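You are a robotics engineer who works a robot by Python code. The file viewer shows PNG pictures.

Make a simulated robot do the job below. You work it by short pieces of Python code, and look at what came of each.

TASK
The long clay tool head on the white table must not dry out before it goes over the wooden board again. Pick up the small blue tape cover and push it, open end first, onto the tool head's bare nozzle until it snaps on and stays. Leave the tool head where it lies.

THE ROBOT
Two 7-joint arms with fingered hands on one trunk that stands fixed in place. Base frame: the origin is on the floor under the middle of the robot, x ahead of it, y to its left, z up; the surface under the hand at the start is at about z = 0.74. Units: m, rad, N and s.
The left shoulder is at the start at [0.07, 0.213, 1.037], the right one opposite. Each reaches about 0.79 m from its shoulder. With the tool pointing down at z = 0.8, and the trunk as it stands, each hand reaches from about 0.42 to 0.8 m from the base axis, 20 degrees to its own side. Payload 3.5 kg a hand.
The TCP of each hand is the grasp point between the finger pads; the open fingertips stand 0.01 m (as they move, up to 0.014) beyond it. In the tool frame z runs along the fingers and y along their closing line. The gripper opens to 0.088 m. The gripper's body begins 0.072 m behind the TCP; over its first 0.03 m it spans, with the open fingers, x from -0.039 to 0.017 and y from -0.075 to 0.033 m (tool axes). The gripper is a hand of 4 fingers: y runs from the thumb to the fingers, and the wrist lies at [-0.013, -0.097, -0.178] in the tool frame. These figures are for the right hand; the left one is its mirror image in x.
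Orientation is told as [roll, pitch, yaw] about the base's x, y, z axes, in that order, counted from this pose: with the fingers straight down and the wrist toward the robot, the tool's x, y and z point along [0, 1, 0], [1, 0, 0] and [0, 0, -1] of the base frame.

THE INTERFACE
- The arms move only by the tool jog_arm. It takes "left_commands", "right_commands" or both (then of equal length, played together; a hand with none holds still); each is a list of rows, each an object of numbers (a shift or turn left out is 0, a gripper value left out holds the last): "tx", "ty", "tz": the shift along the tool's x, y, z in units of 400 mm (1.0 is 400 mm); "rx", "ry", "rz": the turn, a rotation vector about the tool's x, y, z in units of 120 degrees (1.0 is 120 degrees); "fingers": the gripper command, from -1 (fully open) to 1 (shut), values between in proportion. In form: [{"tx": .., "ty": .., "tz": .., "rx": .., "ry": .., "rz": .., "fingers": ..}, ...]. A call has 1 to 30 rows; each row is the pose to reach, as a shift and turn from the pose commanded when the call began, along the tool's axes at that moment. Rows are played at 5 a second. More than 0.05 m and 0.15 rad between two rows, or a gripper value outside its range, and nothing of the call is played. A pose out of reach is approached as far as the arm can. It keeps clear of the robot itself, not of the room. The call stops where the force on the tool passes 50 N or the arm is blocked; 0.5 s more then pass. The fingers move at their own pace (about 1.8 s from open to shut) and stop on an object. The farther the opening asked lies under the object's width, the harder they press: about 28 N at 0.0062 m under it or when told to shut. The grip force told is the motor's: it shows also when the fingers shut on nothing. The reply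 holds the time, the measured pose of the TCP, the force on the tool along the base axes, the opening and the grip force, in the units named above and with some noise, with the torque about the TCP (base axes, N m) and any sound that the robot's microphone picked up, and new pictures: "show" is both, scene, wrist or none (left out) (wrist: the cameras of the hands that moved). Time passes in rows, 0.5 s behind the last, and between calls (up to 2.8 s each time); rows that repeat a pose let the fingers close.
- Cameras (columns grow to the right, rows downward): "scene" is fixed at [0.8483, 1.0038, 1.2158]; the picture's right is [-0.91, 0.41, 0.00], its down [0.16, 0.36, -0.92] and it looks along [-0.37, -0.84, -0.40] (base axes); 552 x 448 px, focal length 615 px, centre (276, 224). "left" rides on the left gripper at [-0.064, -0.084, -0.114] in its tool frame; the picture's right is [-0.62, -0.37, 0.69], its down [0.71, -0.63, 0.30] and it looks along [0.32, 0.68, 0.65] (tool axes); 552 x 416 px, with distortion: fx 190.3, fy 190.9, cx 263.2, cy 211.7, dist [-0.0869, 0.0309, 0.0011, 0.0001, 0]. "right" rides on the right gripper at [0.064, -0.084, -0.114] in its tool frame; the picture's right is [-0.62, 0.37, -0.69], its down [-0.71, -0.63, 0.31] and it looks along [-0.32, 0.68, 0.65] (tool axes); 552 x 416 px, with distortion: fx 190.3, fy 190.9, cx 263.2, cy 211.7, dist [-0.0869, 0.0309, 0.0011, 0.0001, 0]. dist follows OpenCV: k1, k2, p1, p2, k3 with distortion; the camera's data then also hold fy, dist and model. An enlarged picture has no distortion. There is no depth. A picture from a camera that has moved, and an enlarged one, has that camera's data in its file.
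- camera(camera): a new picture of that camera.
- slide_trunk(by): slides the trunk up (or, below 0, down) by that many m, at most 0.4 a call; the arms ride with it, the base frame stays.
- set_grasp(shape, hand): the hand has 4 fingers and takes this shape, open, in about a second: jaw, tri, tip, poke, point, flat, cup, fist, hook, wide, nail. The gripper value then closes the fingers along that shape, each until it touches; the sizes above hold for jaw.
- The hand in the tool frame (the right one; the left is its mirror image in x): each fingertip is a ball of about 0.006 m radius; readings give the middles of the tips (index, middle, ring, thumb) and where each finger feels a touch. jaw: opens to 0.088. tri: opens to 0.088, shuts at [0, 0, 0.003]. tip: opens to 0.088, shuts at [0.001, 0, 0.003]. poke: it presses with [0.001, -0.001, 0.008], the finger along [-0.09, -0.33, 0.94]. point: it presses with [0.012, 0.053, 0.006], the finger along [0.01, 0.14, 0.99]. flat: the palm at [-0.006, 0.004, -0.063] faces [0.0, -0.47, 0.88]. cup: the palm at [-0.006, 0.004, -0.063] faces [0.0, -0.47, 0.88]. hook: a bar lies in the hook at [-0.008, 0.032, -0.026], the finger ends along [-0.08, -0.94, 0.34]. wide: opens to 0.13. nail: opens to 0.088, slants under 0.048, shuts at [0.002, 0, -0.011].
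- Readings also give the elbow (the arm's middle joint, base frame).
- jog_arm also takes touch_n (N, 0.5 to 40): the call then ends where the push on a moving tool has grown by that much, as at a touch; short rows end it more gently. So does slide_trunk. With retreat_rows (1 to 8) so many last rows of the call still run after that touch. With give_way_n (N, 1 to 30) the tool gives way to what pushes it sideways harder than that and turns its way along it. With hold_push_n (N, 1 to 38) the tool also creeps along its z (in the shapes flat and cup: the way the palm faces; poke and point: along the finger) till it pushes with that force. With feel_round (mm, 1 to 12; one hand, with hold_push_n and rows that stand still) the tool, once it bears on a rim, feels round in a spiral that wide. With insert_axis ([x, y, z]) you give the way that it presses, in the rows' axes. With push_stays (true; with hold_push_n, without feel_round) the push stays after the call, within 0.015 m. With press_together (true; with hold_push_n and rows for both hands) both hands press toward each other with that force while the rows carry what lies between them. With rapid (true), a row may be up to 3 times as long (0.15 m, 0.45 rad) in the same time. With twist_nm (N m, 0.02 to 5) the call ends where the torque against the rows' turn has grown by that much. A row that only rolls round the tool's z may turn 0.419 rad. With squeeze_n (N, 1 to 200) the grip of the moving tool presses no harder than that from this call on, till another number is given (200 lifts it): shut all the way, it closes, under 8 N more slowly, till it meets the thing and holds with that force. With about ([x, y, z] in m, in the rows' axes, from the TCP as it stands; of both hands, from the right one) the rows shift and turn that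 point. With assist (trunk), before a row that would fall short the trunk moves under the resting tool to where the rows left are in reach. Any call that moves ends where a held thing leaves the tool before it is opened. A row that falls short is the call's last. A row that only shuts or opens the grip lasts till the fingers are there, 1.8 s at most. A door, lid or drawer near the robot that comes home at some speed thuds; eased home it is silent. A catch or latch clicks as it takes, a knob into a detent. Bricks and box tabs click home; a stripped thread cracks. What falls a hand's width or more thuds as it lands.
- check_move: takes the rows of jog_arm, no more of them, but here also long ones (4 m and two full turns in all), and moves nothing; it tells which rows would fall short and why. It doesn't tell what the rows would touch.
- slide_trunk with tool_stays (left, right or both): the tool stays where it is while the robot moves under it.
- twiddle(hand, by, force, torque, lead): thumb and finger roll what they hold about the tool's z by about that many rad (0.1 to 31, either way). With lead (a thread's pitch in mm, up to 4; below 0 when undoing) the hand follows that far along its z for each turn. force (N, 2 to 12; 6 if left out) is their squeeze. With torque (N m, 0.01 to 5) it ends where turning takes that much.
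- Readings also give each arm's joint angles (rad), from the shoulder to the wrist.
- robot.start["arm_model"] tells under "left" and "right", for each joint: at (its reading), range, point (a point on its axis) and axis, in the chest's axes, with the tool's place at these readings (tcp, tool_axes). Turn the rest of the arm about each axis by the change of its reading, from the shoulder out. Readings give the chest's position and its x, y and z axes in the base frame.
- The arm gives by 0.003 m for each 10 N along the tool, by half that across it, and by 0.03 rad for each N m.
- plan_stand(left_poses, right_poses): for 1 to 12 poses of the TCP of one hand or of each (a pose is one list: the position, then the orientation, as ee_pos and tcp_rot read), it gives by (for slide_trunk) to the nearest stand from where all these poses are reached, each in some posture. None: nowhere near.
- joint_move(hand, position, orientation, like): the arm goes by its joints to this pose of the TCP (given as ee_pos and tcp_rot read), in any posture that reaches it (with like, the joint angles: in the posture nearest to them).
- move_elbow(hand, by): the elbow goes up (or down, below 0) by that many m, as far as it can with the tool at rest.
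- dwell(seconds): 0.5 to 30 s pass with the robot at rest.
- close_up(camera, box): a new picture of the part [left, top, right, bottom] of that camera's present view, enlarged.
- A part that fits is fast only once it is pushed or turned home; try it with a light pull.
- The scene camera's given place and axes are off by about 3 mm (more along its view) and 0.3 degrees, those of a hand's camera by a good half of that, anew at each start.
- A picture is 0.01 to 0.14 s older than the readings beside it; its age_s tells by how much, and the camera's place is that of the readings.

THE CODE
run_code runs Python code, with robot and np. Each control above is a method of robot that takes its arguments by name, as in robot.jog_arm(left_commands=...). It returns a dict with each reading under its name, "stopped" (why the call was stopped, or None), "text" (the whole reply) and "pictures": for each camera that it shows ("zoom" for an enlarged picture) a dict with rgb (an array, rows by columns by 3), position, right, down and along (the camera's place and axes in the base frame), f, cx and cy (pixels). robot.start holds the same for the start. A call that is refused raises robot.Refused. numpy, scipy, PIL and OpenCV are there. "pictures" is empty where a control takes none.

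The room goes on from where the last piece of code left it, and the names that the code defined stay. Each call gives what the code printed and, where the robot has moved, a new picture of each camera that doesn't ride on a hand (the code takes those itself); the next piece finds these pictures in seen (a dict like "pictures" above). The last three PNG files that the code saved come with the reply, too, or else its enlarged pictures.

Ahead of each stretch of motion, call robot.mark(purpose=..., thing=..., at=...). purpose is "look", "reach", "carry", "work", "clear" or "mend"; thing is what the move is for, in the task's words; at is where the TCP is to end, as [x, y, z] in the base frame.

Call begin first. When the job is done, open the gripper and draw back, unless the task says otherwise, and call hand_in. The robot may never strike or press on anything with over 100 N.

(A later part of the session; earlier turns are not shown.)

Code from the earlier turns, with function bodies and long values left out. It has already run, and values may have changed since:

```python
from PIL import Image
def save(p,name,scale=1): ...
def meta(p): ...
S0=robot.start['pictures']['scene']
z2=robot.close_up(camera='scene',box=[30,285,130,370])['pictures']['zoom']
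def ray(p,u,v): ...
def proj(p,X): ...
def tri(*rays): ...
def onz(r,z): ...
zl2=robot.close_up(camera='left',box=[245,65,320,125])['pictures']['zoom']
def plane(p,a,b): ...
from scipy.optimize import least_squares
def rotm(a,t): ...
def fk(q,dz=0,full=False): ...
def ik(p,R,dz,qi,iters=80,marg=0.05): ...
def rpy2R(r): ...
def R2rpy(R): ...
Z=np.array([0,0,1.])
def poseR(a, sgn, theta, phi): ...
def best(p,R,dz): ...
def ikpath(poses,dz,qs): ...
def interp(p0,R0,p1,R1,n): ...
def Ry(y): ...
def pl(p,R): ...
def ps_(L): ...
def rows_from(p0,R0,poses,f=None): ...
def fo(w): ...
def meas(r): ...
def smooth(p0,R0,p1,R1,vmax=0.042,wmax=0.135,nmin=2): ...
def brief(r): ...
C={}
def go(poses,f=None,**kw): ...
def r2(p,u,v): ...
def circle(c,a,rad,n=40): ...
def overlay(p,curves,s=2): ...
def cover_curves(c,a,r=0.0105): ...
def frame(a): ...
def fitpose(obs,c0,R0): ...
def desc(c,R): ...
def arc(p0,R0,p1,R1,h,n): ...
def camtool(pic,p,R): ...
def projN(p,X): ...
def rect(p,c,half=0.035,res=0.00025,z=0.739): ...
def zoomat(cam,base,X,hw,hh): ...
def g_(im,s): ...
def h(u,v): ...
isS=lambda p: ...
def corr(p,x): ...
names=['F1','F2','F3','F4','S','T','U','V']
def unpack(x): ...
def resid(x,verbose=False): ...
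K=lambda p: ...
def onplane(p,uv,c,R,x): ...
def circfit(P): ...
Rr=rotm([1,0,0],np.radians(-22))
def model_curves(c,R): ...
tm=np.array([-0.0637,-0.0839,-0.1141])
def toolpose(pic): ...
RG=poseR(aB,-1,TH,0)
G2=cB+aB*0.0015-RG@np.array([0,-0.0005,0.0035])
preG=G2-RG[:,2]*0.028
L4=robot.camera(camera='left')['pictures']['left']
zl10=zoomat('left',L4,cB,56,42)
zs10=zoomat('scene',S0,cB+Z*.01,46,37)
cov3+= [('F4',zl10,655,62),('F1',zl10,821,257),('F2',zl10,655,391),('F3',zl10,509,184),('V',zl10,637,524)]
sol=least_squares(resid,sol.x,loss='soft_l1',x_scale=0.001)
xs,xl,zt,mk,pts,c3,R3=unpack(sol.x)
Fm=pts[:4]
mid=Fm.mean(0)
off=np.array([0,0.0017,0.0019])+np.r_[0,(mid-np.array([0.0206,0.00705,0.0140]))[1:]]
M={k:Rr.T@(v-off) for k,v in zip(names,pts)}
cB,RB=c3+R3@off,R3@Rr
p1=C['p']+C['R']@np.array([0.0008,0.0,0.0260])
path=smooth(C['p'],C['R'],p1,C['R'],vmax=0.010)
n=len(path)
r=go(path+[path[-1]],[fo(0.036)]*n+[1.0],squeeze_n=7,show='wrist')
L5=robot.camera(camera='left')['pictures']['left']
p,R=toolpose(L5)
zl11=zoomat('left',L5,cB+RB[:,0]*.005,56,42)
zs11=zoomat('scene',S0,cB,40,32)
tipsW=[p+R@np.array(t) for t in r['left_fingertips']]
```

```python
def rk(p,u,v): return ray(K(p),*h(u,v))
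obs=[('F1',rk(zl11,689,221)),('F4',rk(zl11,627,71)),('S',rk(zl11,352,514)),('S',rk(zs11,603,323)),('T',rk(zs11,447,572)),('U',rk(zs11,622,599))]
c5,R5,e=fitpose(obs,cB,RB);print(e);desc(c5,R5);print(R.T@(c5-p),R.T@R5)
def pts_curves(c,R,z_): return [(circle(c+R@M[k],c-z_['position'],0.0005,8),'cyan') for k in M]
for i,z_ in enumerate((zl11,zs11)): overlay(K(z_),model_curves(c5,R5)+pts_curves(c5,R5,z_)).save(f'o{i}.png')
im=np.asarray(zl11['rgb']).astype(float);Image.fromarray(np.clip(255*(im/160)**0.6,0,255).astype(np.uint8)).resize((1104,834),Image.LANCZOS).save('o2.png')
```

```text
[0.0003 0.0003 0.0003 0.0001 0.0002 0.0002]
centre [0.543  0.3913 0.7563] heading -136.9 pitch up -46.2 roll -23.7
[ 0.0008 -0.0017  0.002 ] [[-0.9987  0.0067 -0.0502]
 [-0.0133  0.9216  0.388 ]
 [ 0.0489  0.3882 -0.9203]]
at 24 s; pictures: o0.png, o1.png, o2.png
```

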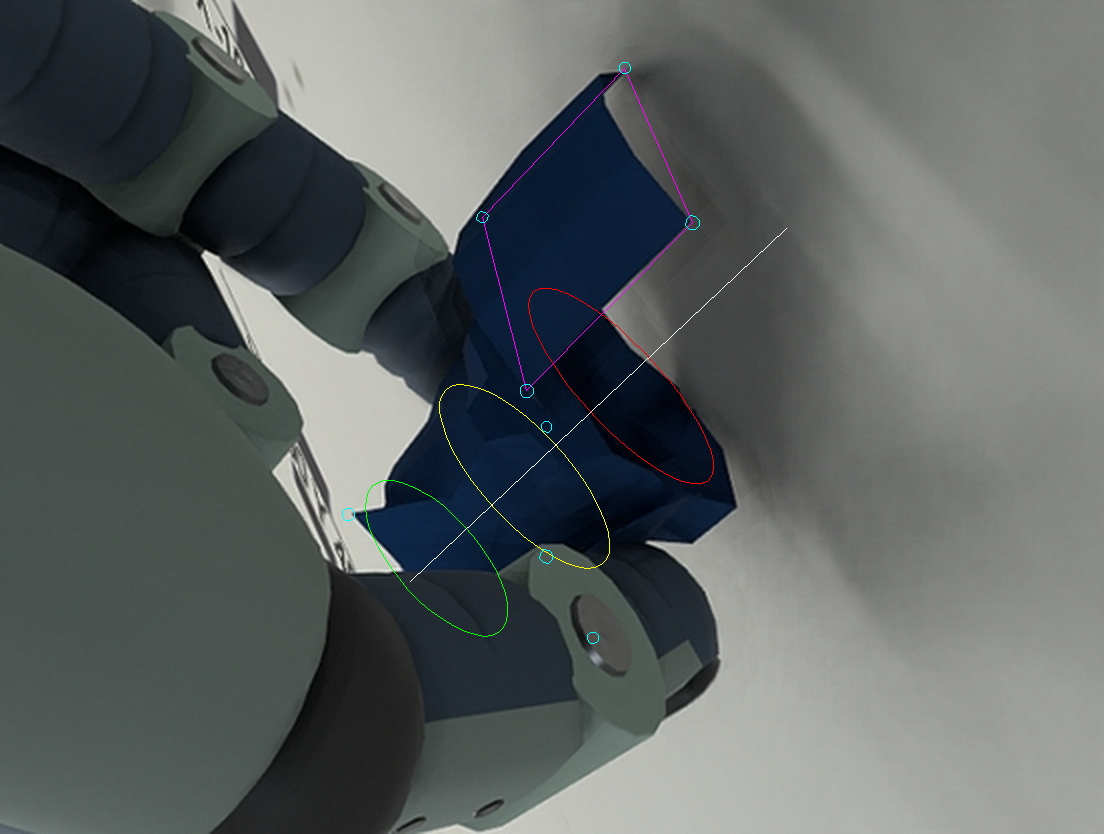

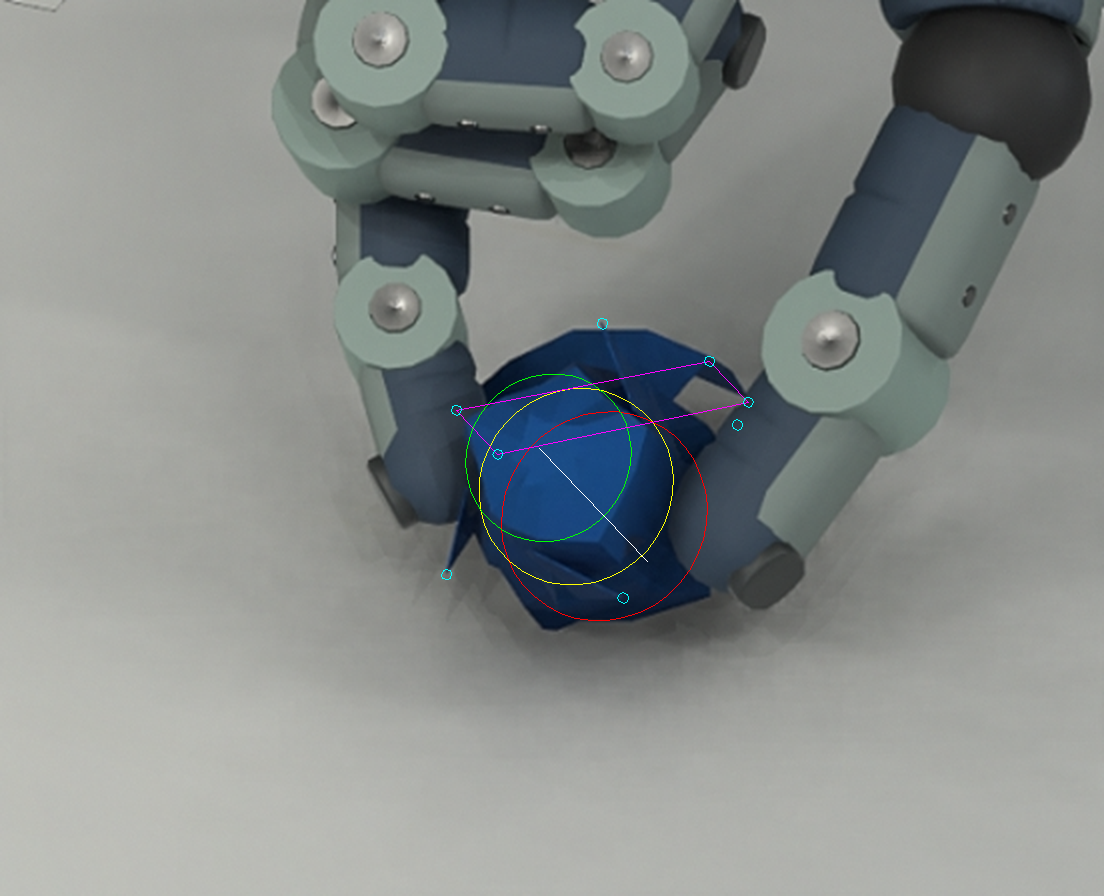

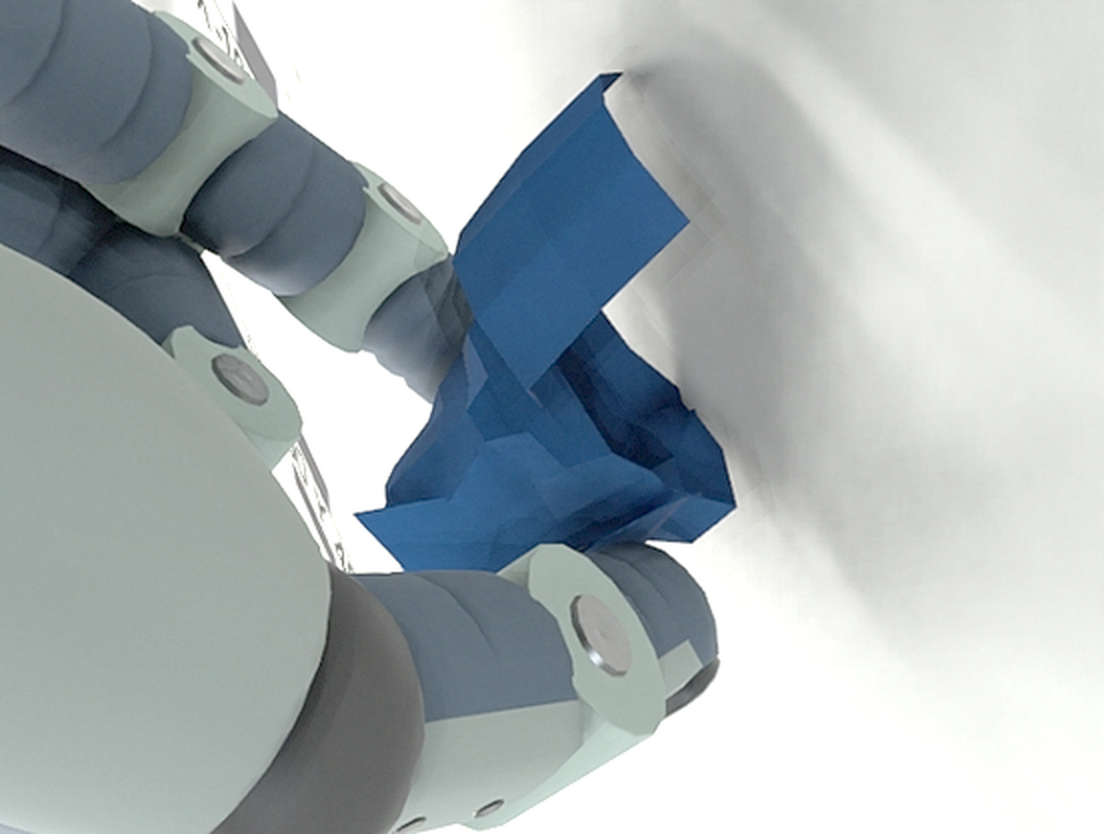

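```python
ct=R.T@(c5-p);Rt=R.T@R5
tipN,e=tri(ray(K(z2),360,363),ray(K(zl2),188,347));print(tipN,e)
a_n=np.array([0.1545,-0.988,0.0]);a_n/=np.linalg.norm(a_n)
def align(R,at,a):
    v=R@at;ax_=np.cross(v,a);s=np.linalg.norm(ax_);return rotm(ax_/s,np.arctan2(s,v@a))@R
RP=align(poseR(a_n,-1,0,np.radians(-45)),Rt[:,0],a_n)
PP=tipN-a_n*0.042-RP@ct;print(PP,R2rpy(RP))
p0=C['p'].copy();R0_=C['R'].copy()
base=smooth(p0,R0_,PP,RP,vmax=0.032,wmax=0.12);n=len(base)
path=[(p0+Z*0.008,R0_)]
for i,(pp,RR) in enumerate(base):
    t=np.linalg.norm(pp-p0)/np.linalg.norm(PP-p0)
    path.append((pp+Z*(0.016*(1-t)+0.02*np.sin(np.pi*t)**0.8 if t<0.999 else 0),RR))
chk=robot.check_move(left_commands=rows_from(C['p'],C['R'],path+[(PP+a_n*0.055,RP)]));print(chk['text'],n)
if 'every row is in reach' in chk['text']:
    robot.mark(purpose='carry',thing='blue tape cover',at=[float(v) for v in PP])
    r=go(path,1.0,squeeze_n=14,show='wrist');brief(r)
    L6=robot.camera(camera='left')['pictures']['left'];save(L6,'L6.png',2)
    p,R=toolpose(L6);print(p,R2rpy(R))
    zl12=zoomat('left',L6,tipN-a_n*0.012,72,54);zs12=zoomat('scene',S0,tipN-a_n*0.02,50,40)
    save(zl12,'zl12.png',2);save(zs12,'zs12.png',2)
```

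```text
[0.7937 0.3594 0.7832] [0.0004975400396378868, 0.0004975400396376511]
[0.7872 0.4002 0.7859] [-0.0622 -0.785   0.1739]
every row is in reach
left fingertips at the last pose, as now bent (base frame): [[0.807, 0.347, 0.793], [0.764, 0.35, 0.812], [0.755, 0.363, 0.814], [0.787, 0.344, 0.772]] 12
stopped stopped in row 4 (left hand): the held thing left the tool; the commanded pose is now the measured one
clock 25.3
left_ee_pos [0.5622, 0.3871, 0.7822]
left_tcp_rot [0.729, -0.083, -0.757]
left_force [0.2, -0.4, 0.1]
left_wrist_torque [-0.01, -0.03, -0.01]
left_opening 0.001
left_grip_force 2.0
left_fingertips [[-0.0009, 0.0059, 0.0041], [0.0072, -0.0035, -0.0408], [0.0207, -0.0061, -0.047], [-0.0001, -0.0081, 0.0028]]
left_joint angles [2.307, 0.012, -0.808, 1.904, -0.974, 0.463, -1.264]
left joints allow a turn about the tool's z of: [2.269, -0.698]|chest position: [0.0025, -0.0001, 0.9361]|stopped in row 4 (left hand): the held thing left the tool; the commanded pose is now the measured one
[0.562  0.3865 0.7811] [ 0.7289 -0.0837 -0.7586]
at 25 s; pictures: scene, L6.png, zl12.png, zs12.png
```

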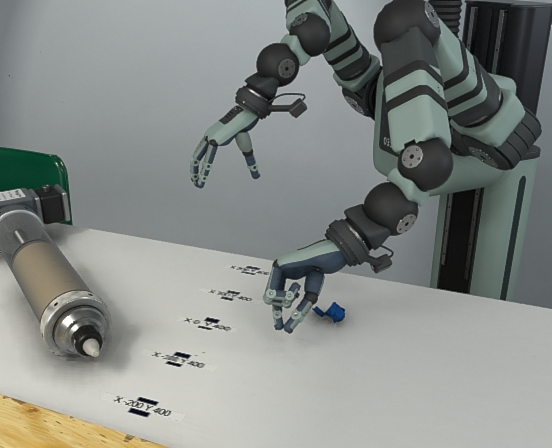

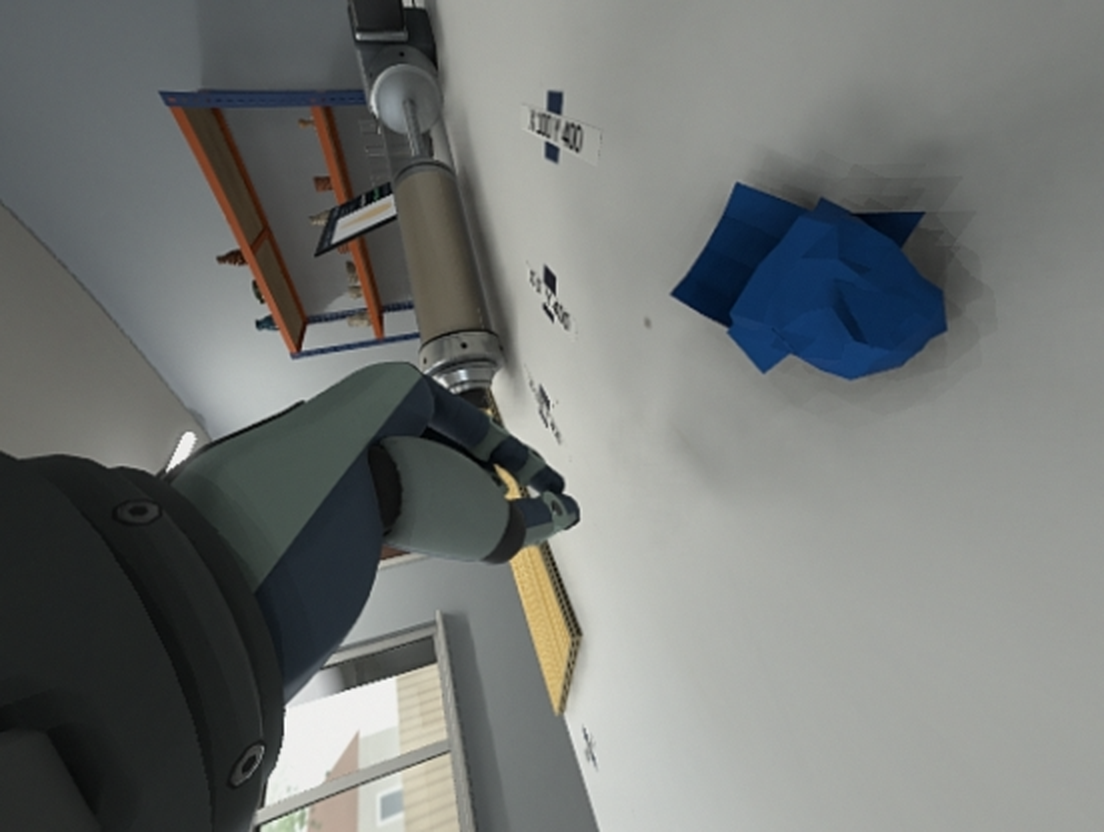

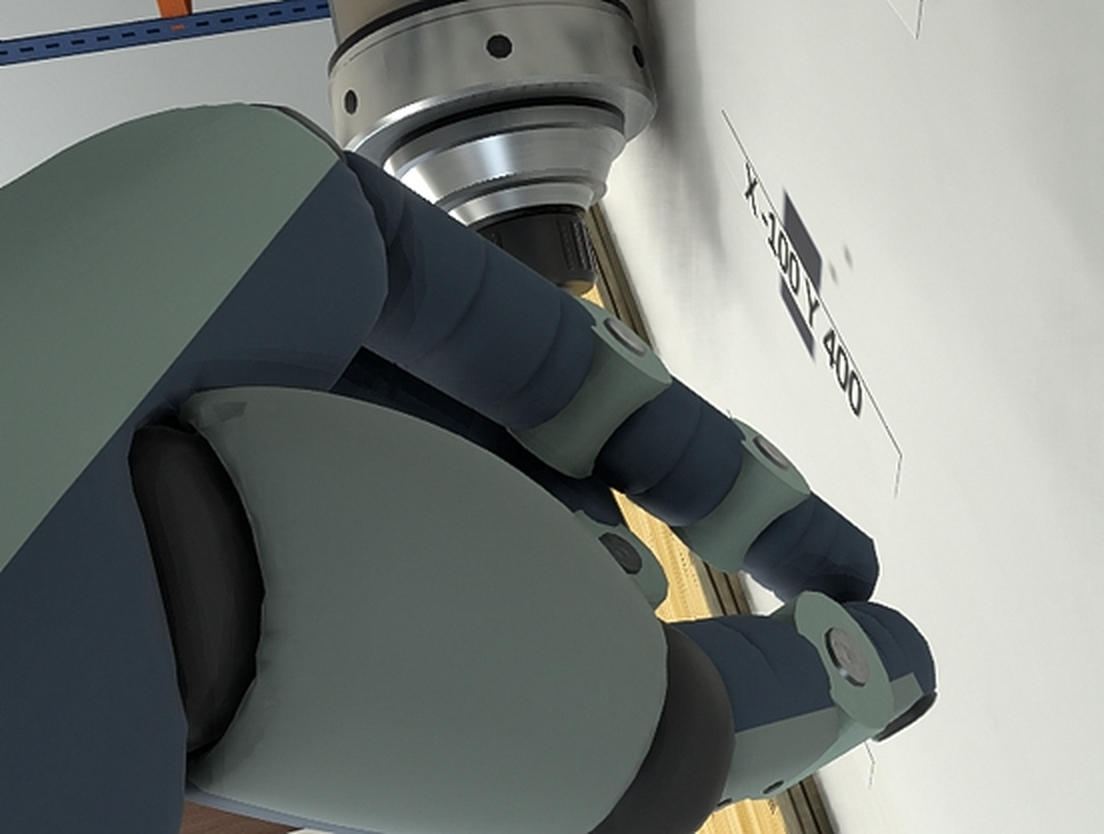

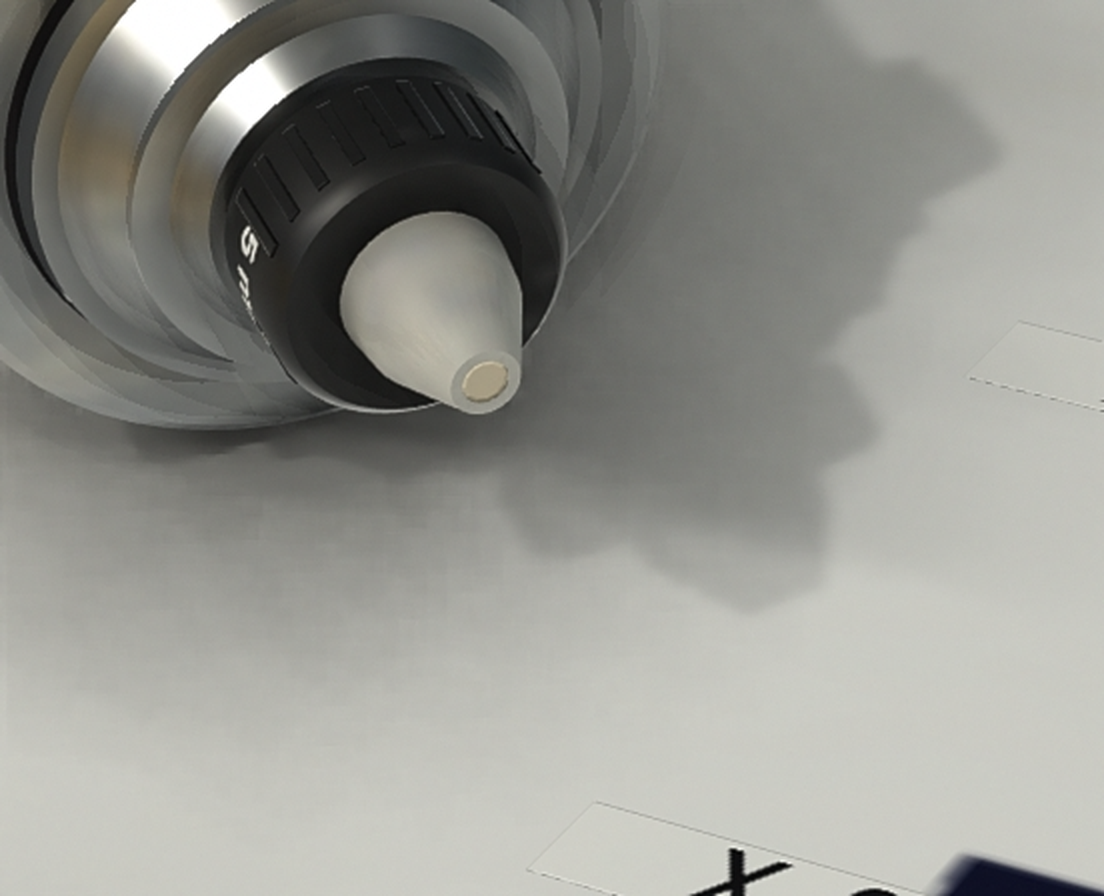

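```python
L7=robot.camera(camera='left')['pictures']['left'];S7=robot.camera(camera='scene')['pictures']['scene']
zl13=robot.close_up(camera='left',box=[325,80,485,200])['pictures']['zoom']
zs13=robot.close_up(camera='scene',box=[300,285,362,335])['pictures']['zoom']
def bright(p,name,g=0.7,top=200):
    im=np.asarray(p['rgb']).astype(float);im=Image.fromarray(np.clip(255*(im/top)**g,0,255).astype(np.uint8));im.resize((im.width*2,im.height*2),Image.LANCZOS).save(name)
bright(zl13,'zl13.png');bright(zs13,'zs13.png')
print(tri(ray(K(L7),420,143),ray(K(S7),335,313)),toolpose(L7))
```

```text
(array([0.4614, 0.3451, 0.7494]), [0.00029210718023428534, 0.00029210718023431646]) (array([0.562 , 0.3865, 0.7811]), array([[ 0.4727,  0.7233,  0.5034],
       [ 0.5797, -0.6855,  0.4405],
       [ 0.6637,  0.0836, -0.7433]]))
at 25 s; pictures: zl13.png, zs13.png
```

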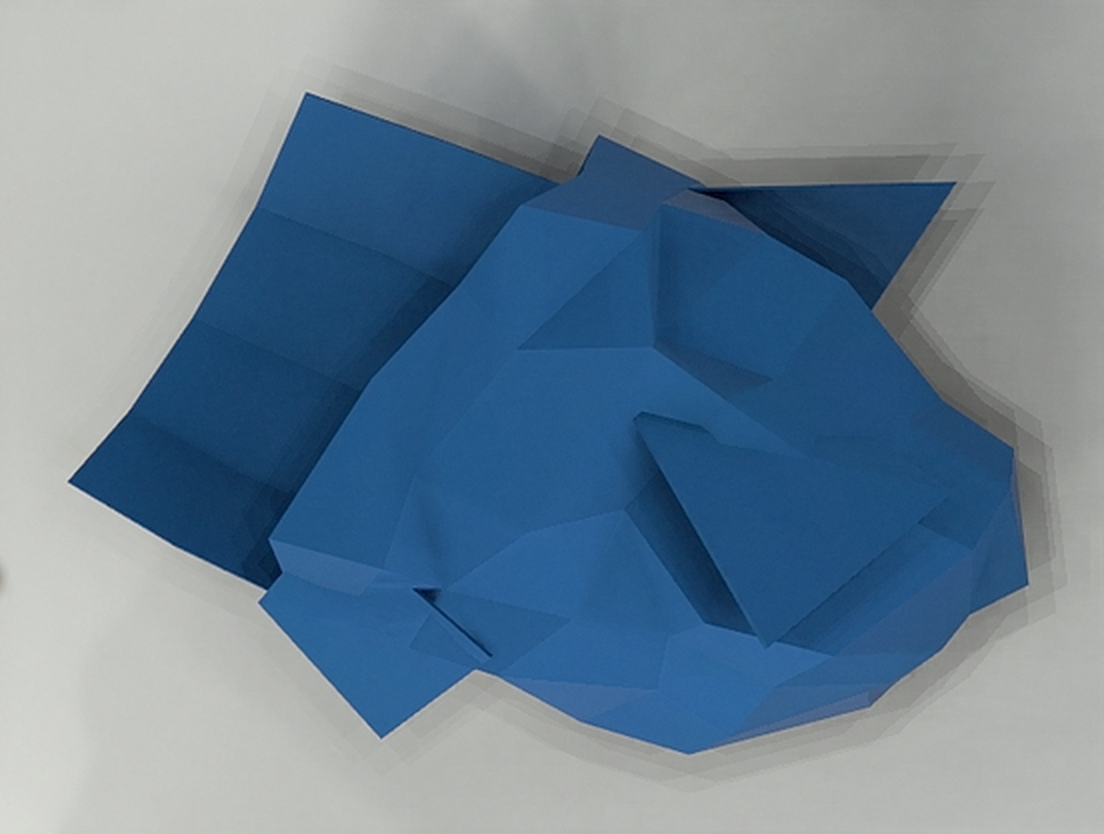

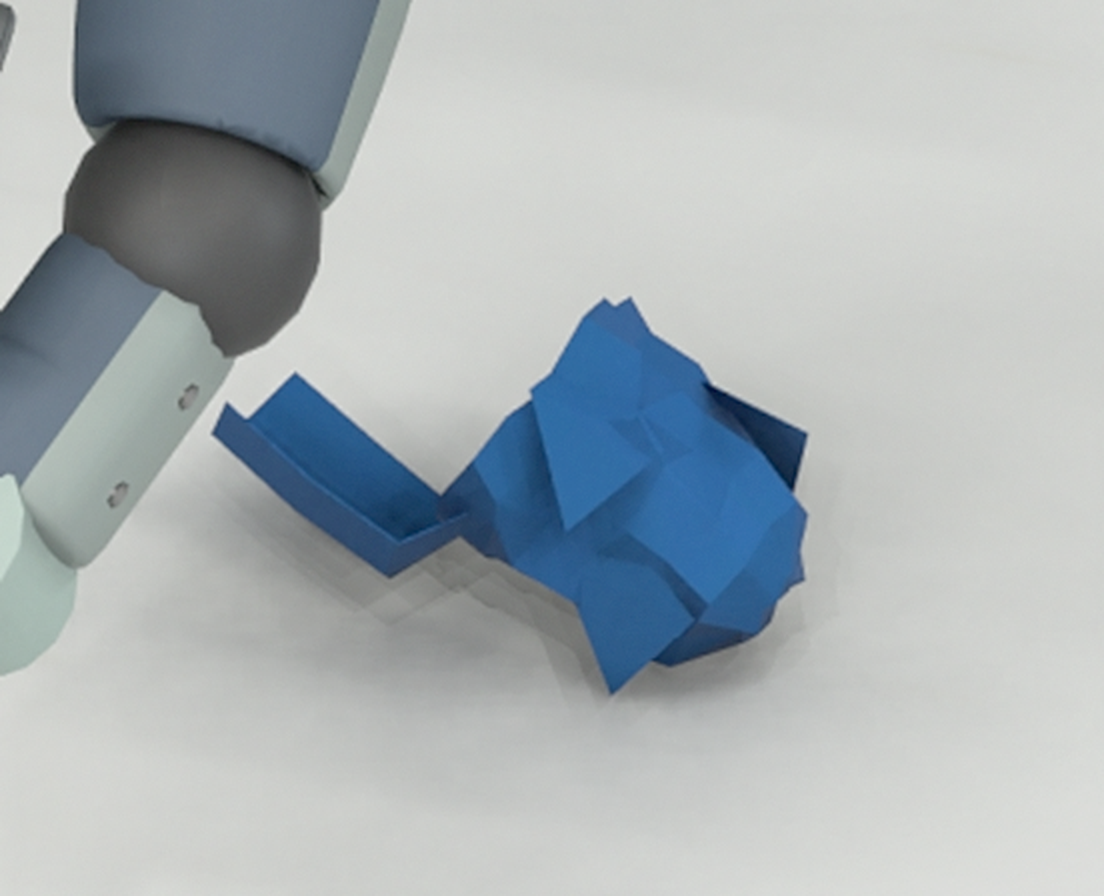

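```python
obs=[('F4',rk(zl13,306,93)),('F1',rk(zl13,68,482)),('T',rk(zl13,957,182)),('U',rk(zl13,765,647)),('V',rk(zl13,381,738)),
     ('F1',rk(zs13,226,403)),('F4',rk(zs13,296,374)),('F2',rk(zs13,403,542)),('S',rk(zs13,612,693)),('T',rk(zs13,807,434)),('V',rk(zs13,569,529))]
Rg=frame(np.array([0.85,-0.3,0.42]))@rotm([1,0,0],np.pi)
c7,R7,e=fitpose(obs,np.array([0.46,0.345,0.752]),Rg);print(e);desc(c7,R7)
for i,z_ in enumerate((zl13,zs13)): overlay(K(z_),model_curves(c7,R7)+pts_curves(c7,R7,z_)).save(f'o{i}.png')
print({k:(c7+R7@v)[2] for k,v in M.items()})
```

```text
[0.001  0.0007 0.0012 0.0014 0.0001 0.0009 0.0011 0.0006 0.0009 0.0052
 0.0009]
centre [0.4604 0.3483 0.7518] heading -55.1 pitch up 28.4 roll -152.2
{'F1': np.float64(0.7601170496850411), 'F2': np.float64(0.7521845042969217), 'F3': np.float64(0.7416763279607926), 'F4': np.float64(0.7498053267494561), 'S': np.float64(0.7406313304845852), 'T': np.float64(0.7507129764966737), 'U': np.float64(0.760760660728544), 'V': np.float64(0.7567360935420868)}
at 25 s; pictures: o0.png, o1.png
```

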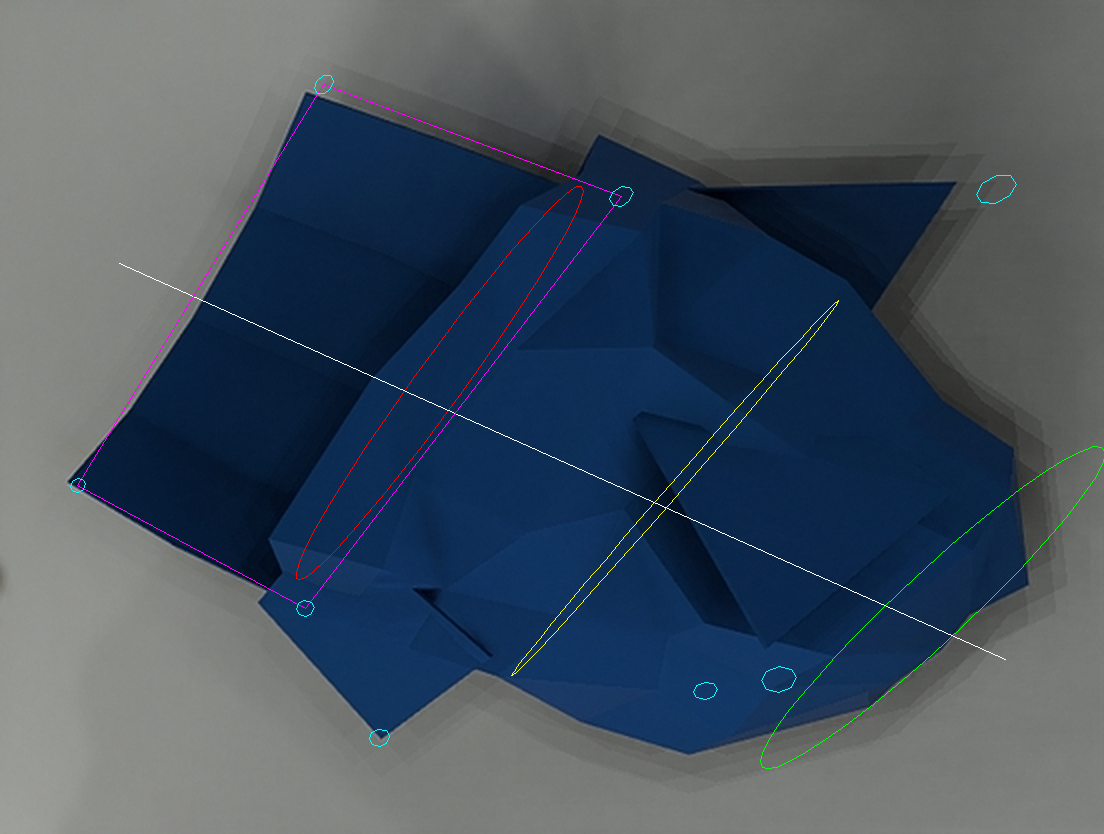

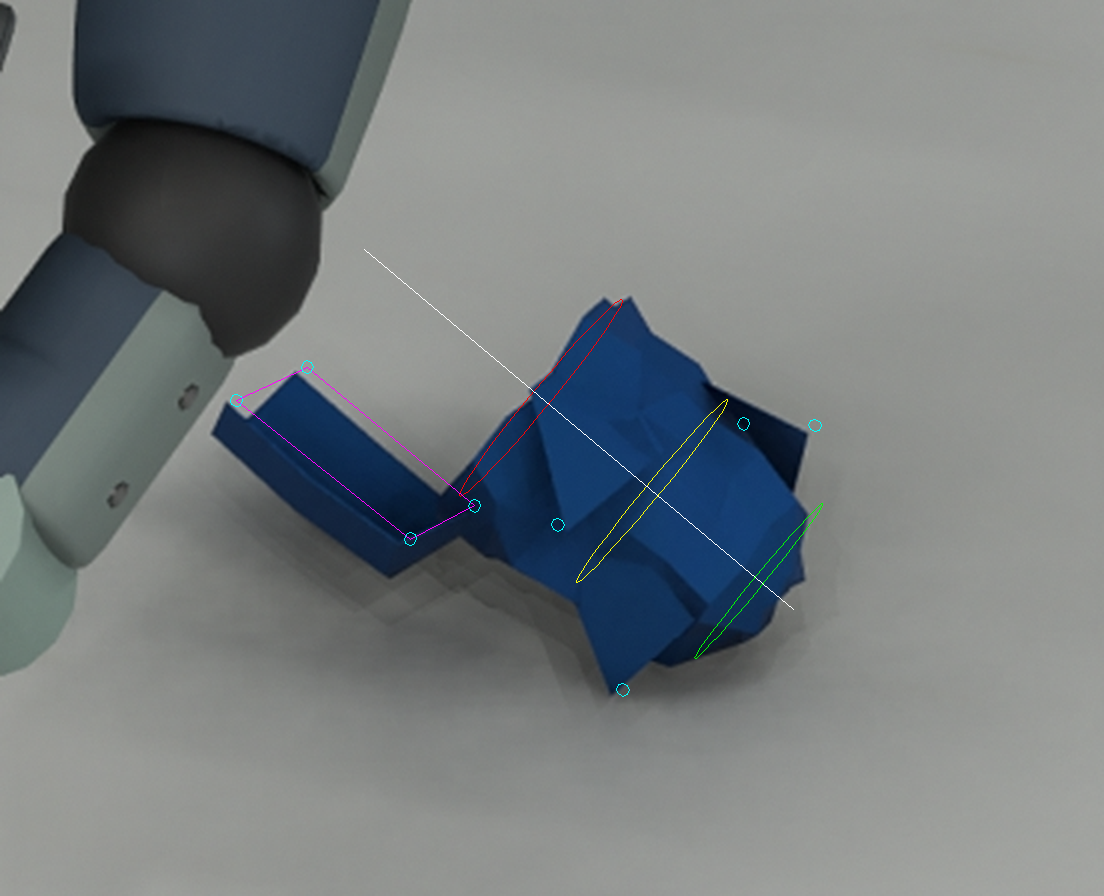

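```python
obs[9]=('U',rk(zs13,807,434))
c7,R7,e=fitpose(obs,c7,R7);print(e);desc(c7,R7)
for i,z_ in enumerate((zl13,zs13)): overlay(K(z_),model_curves(c7,R7)+pts_curves(c7,R7,z_)).save(f'o{i}.png')
print({k:round(float((c7+R7@v)[2]),4) for k,v in M.items()})
p,R=toolpose(L7);a7=R7[:,0]
for th in (0,-8,-15):
  for ph in (0,):
    RG=poseR(a7,-1,np.radians(th),np.radians(ph));G=c7+Z*.003
    q=np.array(C['r']['left_joint angles']);kk=[(p,R),(G-RG[:,2]*.03,RG),(G,RG),(tipN-a_n*.042,poseR(a_n,-1,np.radians(th),np.radians(-42))),(tipN+a_n*.012,poseR(a_n,-1,np.radians(th),np.radians(-42)))]
    print(th,ph,R2rpy(RG))
    for k in range(len(kk)-1):
        o=ikpath(interp(*kk[k],*kk[k+1],10),-0.1,q);q=o[-1][0];print(np.round(q,2),round(max(e for _,e in o)*1000,1),'elbow',fk(q,-0.1,True)[2][3],'cam',kk[k+1][0]+kk[k+1][1]@tm)
```

```text
[0.0002 0.0007 0.0006 0.0007 0.0004 0.0003 0.0005 0.0001 0.0002 0.0004
 0.0013]
centre [0.461  0.3477 0.7513] heading -54.2 pitch up 29.1 roll -151.3
{'F1': 0.7602, 'F2': 0.752, 'F3': 0.7413, 'F4': 0.7496, 'S': 0.7402, 'T': 0.75, 'U': 0.76, 'V': 0.7564}
0 0 [-0.5078  0.      0.6256]
[ 2.6   0.13 -0.8   2.26 -0.75  0.29  0.18] 0.0 elbow [0.2358 0.2717 1.1746] cam [0.3845 0.3102 0.9112]
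[ 2.52  0.14 -0.73  2.25 -0.73  0.39  0.2 ] 0.0 elbow [0.2565 0.2731 1.1584] cam [0.3931 0.2984 0.8849]
[ 1.8   0.13 -0.54  0.83 -0.2   0.45  0.39] 0.2 elbow [0.358  0.2668 0.9769] cam [0.6601 0.3166 0.8119]
[ 1.82  0.02 -0.48  0.9  -0.09  0.44  0.41] 0.1 elbow [0.3609 0.2338 0.9853] cam [0.6684 0.2632 0.8119]
-8 0 [-0.3682  0.      0.6256]
[ 2.6  -0.02 -0.75  2.26 -0.62  0.26  0.28] 0.1 elbow [0.2398 0.2285 1.1784] cam [0.3974 0.2924 0.9116]
[ 2.51 -0.01 -0.7   2.25 -0.6   0.35  0.31] 0.0 elbow [0.2607 0.2306 1.1621] cam [0.4037 0.2837 0.8836]
[ 1.78  0.02 -0.61  0.88 -0.02  0.41  0.49] 0.1 elbow [0.3623 0.2365 0.9747] cam [0.669  0.3025 0.8045]
[ 1.8  -0.08 -0.55  0.91  0.08  0.38  0.51] 0.1 elbow [0.3626 0.2048 0.9782] cam [0.6773 0.2492 0.8045]
-15 0 [-0.246   0.      0.6256]
[ 2.59 -0.13 -0.71  2.25 -0.52  0.21  0.37] 0.1 elbow [0.2421 0.1929 1.1763] cam [0.4086 0.2769 0.9095]
[ 2.51 -0.12 -0.67  2.24 -0.5   0.3   0.39] 0.0 elbow [0.2627 0.1958 1.1603] cam [0.4129 0.271  0.8804]
[ 1.74 -0.06 -0.67  0.87  0.12  0.34  0.55] 0.1 elbow [0.3643 0.2151 0.965 ] cam [0.6777 0.2916 0.7967]
[ 1.75 -0.15 -0.62  0.88  0.21  0.28  0.57] 0.1 elbow [0.363  0.1853 0.9651] cam [0.6861 0.2383 0.7967]
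at 25 s; pictures: o0.png, o1.png
```

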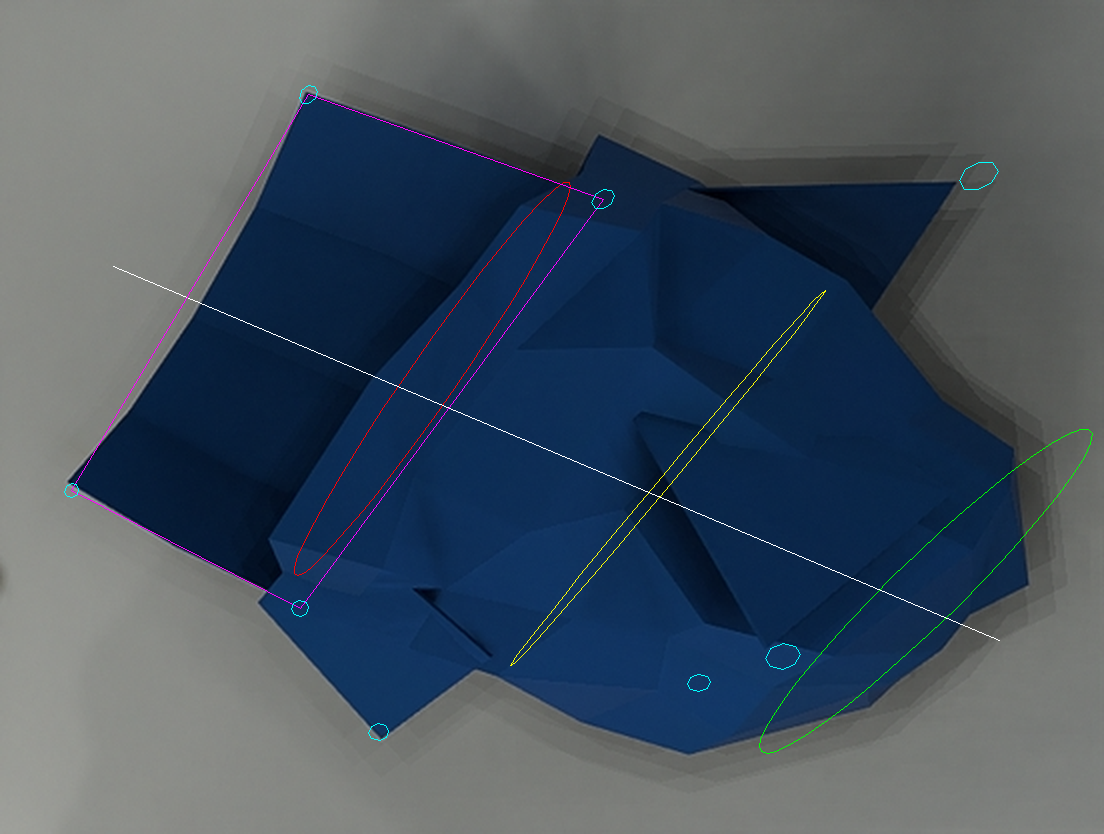

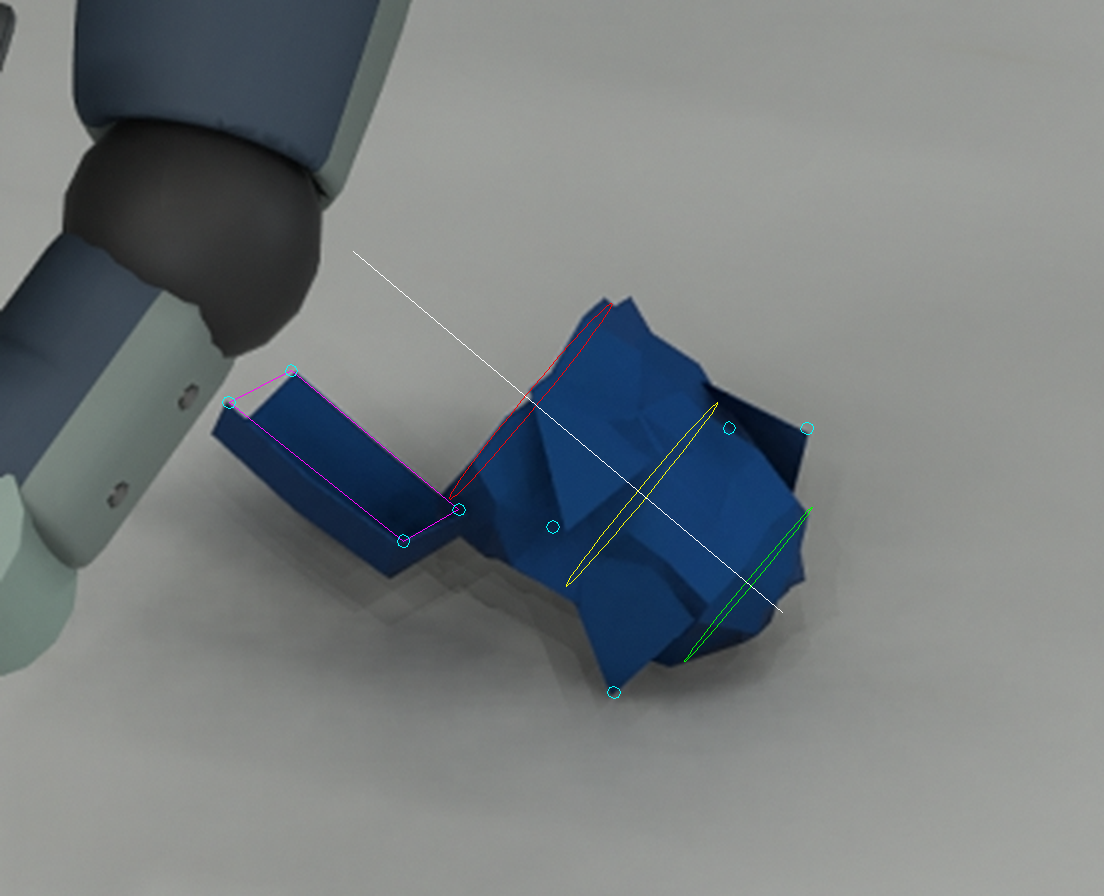

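```python
a7=R7[:,0]
RG=poseR(a7,-1,np.radians(0),np.radians(11))
G3=c7+a7*0.0025-RG@np.array([-0.0005,-0.001,0.0032]);print(G3,RG)
print({k:np.round(RG.T@(c7+R7@v-G3)*1000,1) for k,v in M.items()})
C['p'],C['R']=toolpose(L7)
preG=G3-RG[:,2]*0.032
p0=C['p'].copy()
base=smooth(p0,C['R'],preG,RG);path=[]
for pp,RR in base:
    t=np.linalg.norm(pp-p0)/np.linalg.norm(preG-p0);path.append((pp+Z*0.028*np.sin(np.pi*min(t,1)),RR))
chk=robot.check_move(left_commands=rows_from(C['p'],C['R'],path+[(G3,RG)]));print(chk['text'],len(path))
if 'every row is in reach' in chk['text']:
    robot.mark(purpose='mend',thing='blue tape cover',at=[float(v) for v in G3])
    r=go(path,fo(0.036),squeeze_n=5,show='wrist');brief(r)
    L8=robot.camera(camera='left')['pictures']['left']
    p,R=toolpose(L8);print(p,R2rpy(R),preG,R2rpy(RG))
    zl14=zoomat('left',L8,c7+a7*.004,50,38);zs14=zoomat('scene',S0,c7+Z*.012,46,37)
    tipsW=[p+R@np.array(t) for t in r['left_fingertips']]
    for i,z_ in enumerate((zl14,zs14)): overlay(K(z_),model_curves(c7,R7)+pts_curves(c7,R7,z_)+[(circle(t,t-z_['position'],0.006),'cyan') for t in tipsW]).save(f'o{i}.png')
    bright(zl14,'zl14.png')
```

```text
[0.4624 0.3484 0.7548] [[-0.5117  0.8501  0.1248]
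 [ 0.7083  0.4996 -0.4986]
 [-0.4862 -0.1667 -0.8578]]
{'F1': array([-27.2,  17.2,   5.8]), 'F2': array([-9.6, 16.9,  5.4]), 'F3': array([-9.2, -2.8, 21.5]), 'F4': array([-26.9,  -2.9,  21.9]), 'S': array([10.4, 11.9,  8.8]), 'T': array([  3.5, -15.4,   6.6]), 'U': array([  9. ,  -6.1, -10. ]), 'V': array([-1.1, 13.6, -3.9])}
every row is in reach
left fingertips at the last pose, as now bent (base frame): [[0.468, 0.349, 0.752], [0.45, 0.372, 0.786], [0.441, 0.384, 0.787], [0.457, 0.345, 0.755]] 15
stopped None
clock 28.9
left_ee_pos [0.4577, 0.3656, 0.7842]
left_tcp_rot [-0.513, 0.17, 0.536]
left_force [1.0, -0.3, -0.7]
left_wrist_torque [0.03, -0.02, -0.01]
left_opening 0.0361
left_grip_force 0.0
left_fingertips [[-0.0002, 0.0245, 0.0033], [0.0072, -0.0035, -0.0408], [0.0207, -0.0061, -0.047], [-0.0007, -0.0251, 0.0023]]
left_joint angles [2.592, 0.169, -0.82, 2.091, -0.78, -0.007, 0.25]
left joints allow a turn about the tool's z of: [1.92, -4.014]|chest position: [0.0028, 0.0005, 0.9357]
[0.4583 0.3642 0.7843] [-0.5101  0.1681  0.5367] [0.4585 0.3643 0.7823] [-0.5157  0.1675  0.5313]
at 29 s; pictures: scene, o0.png, o1.png, zl14.png
```

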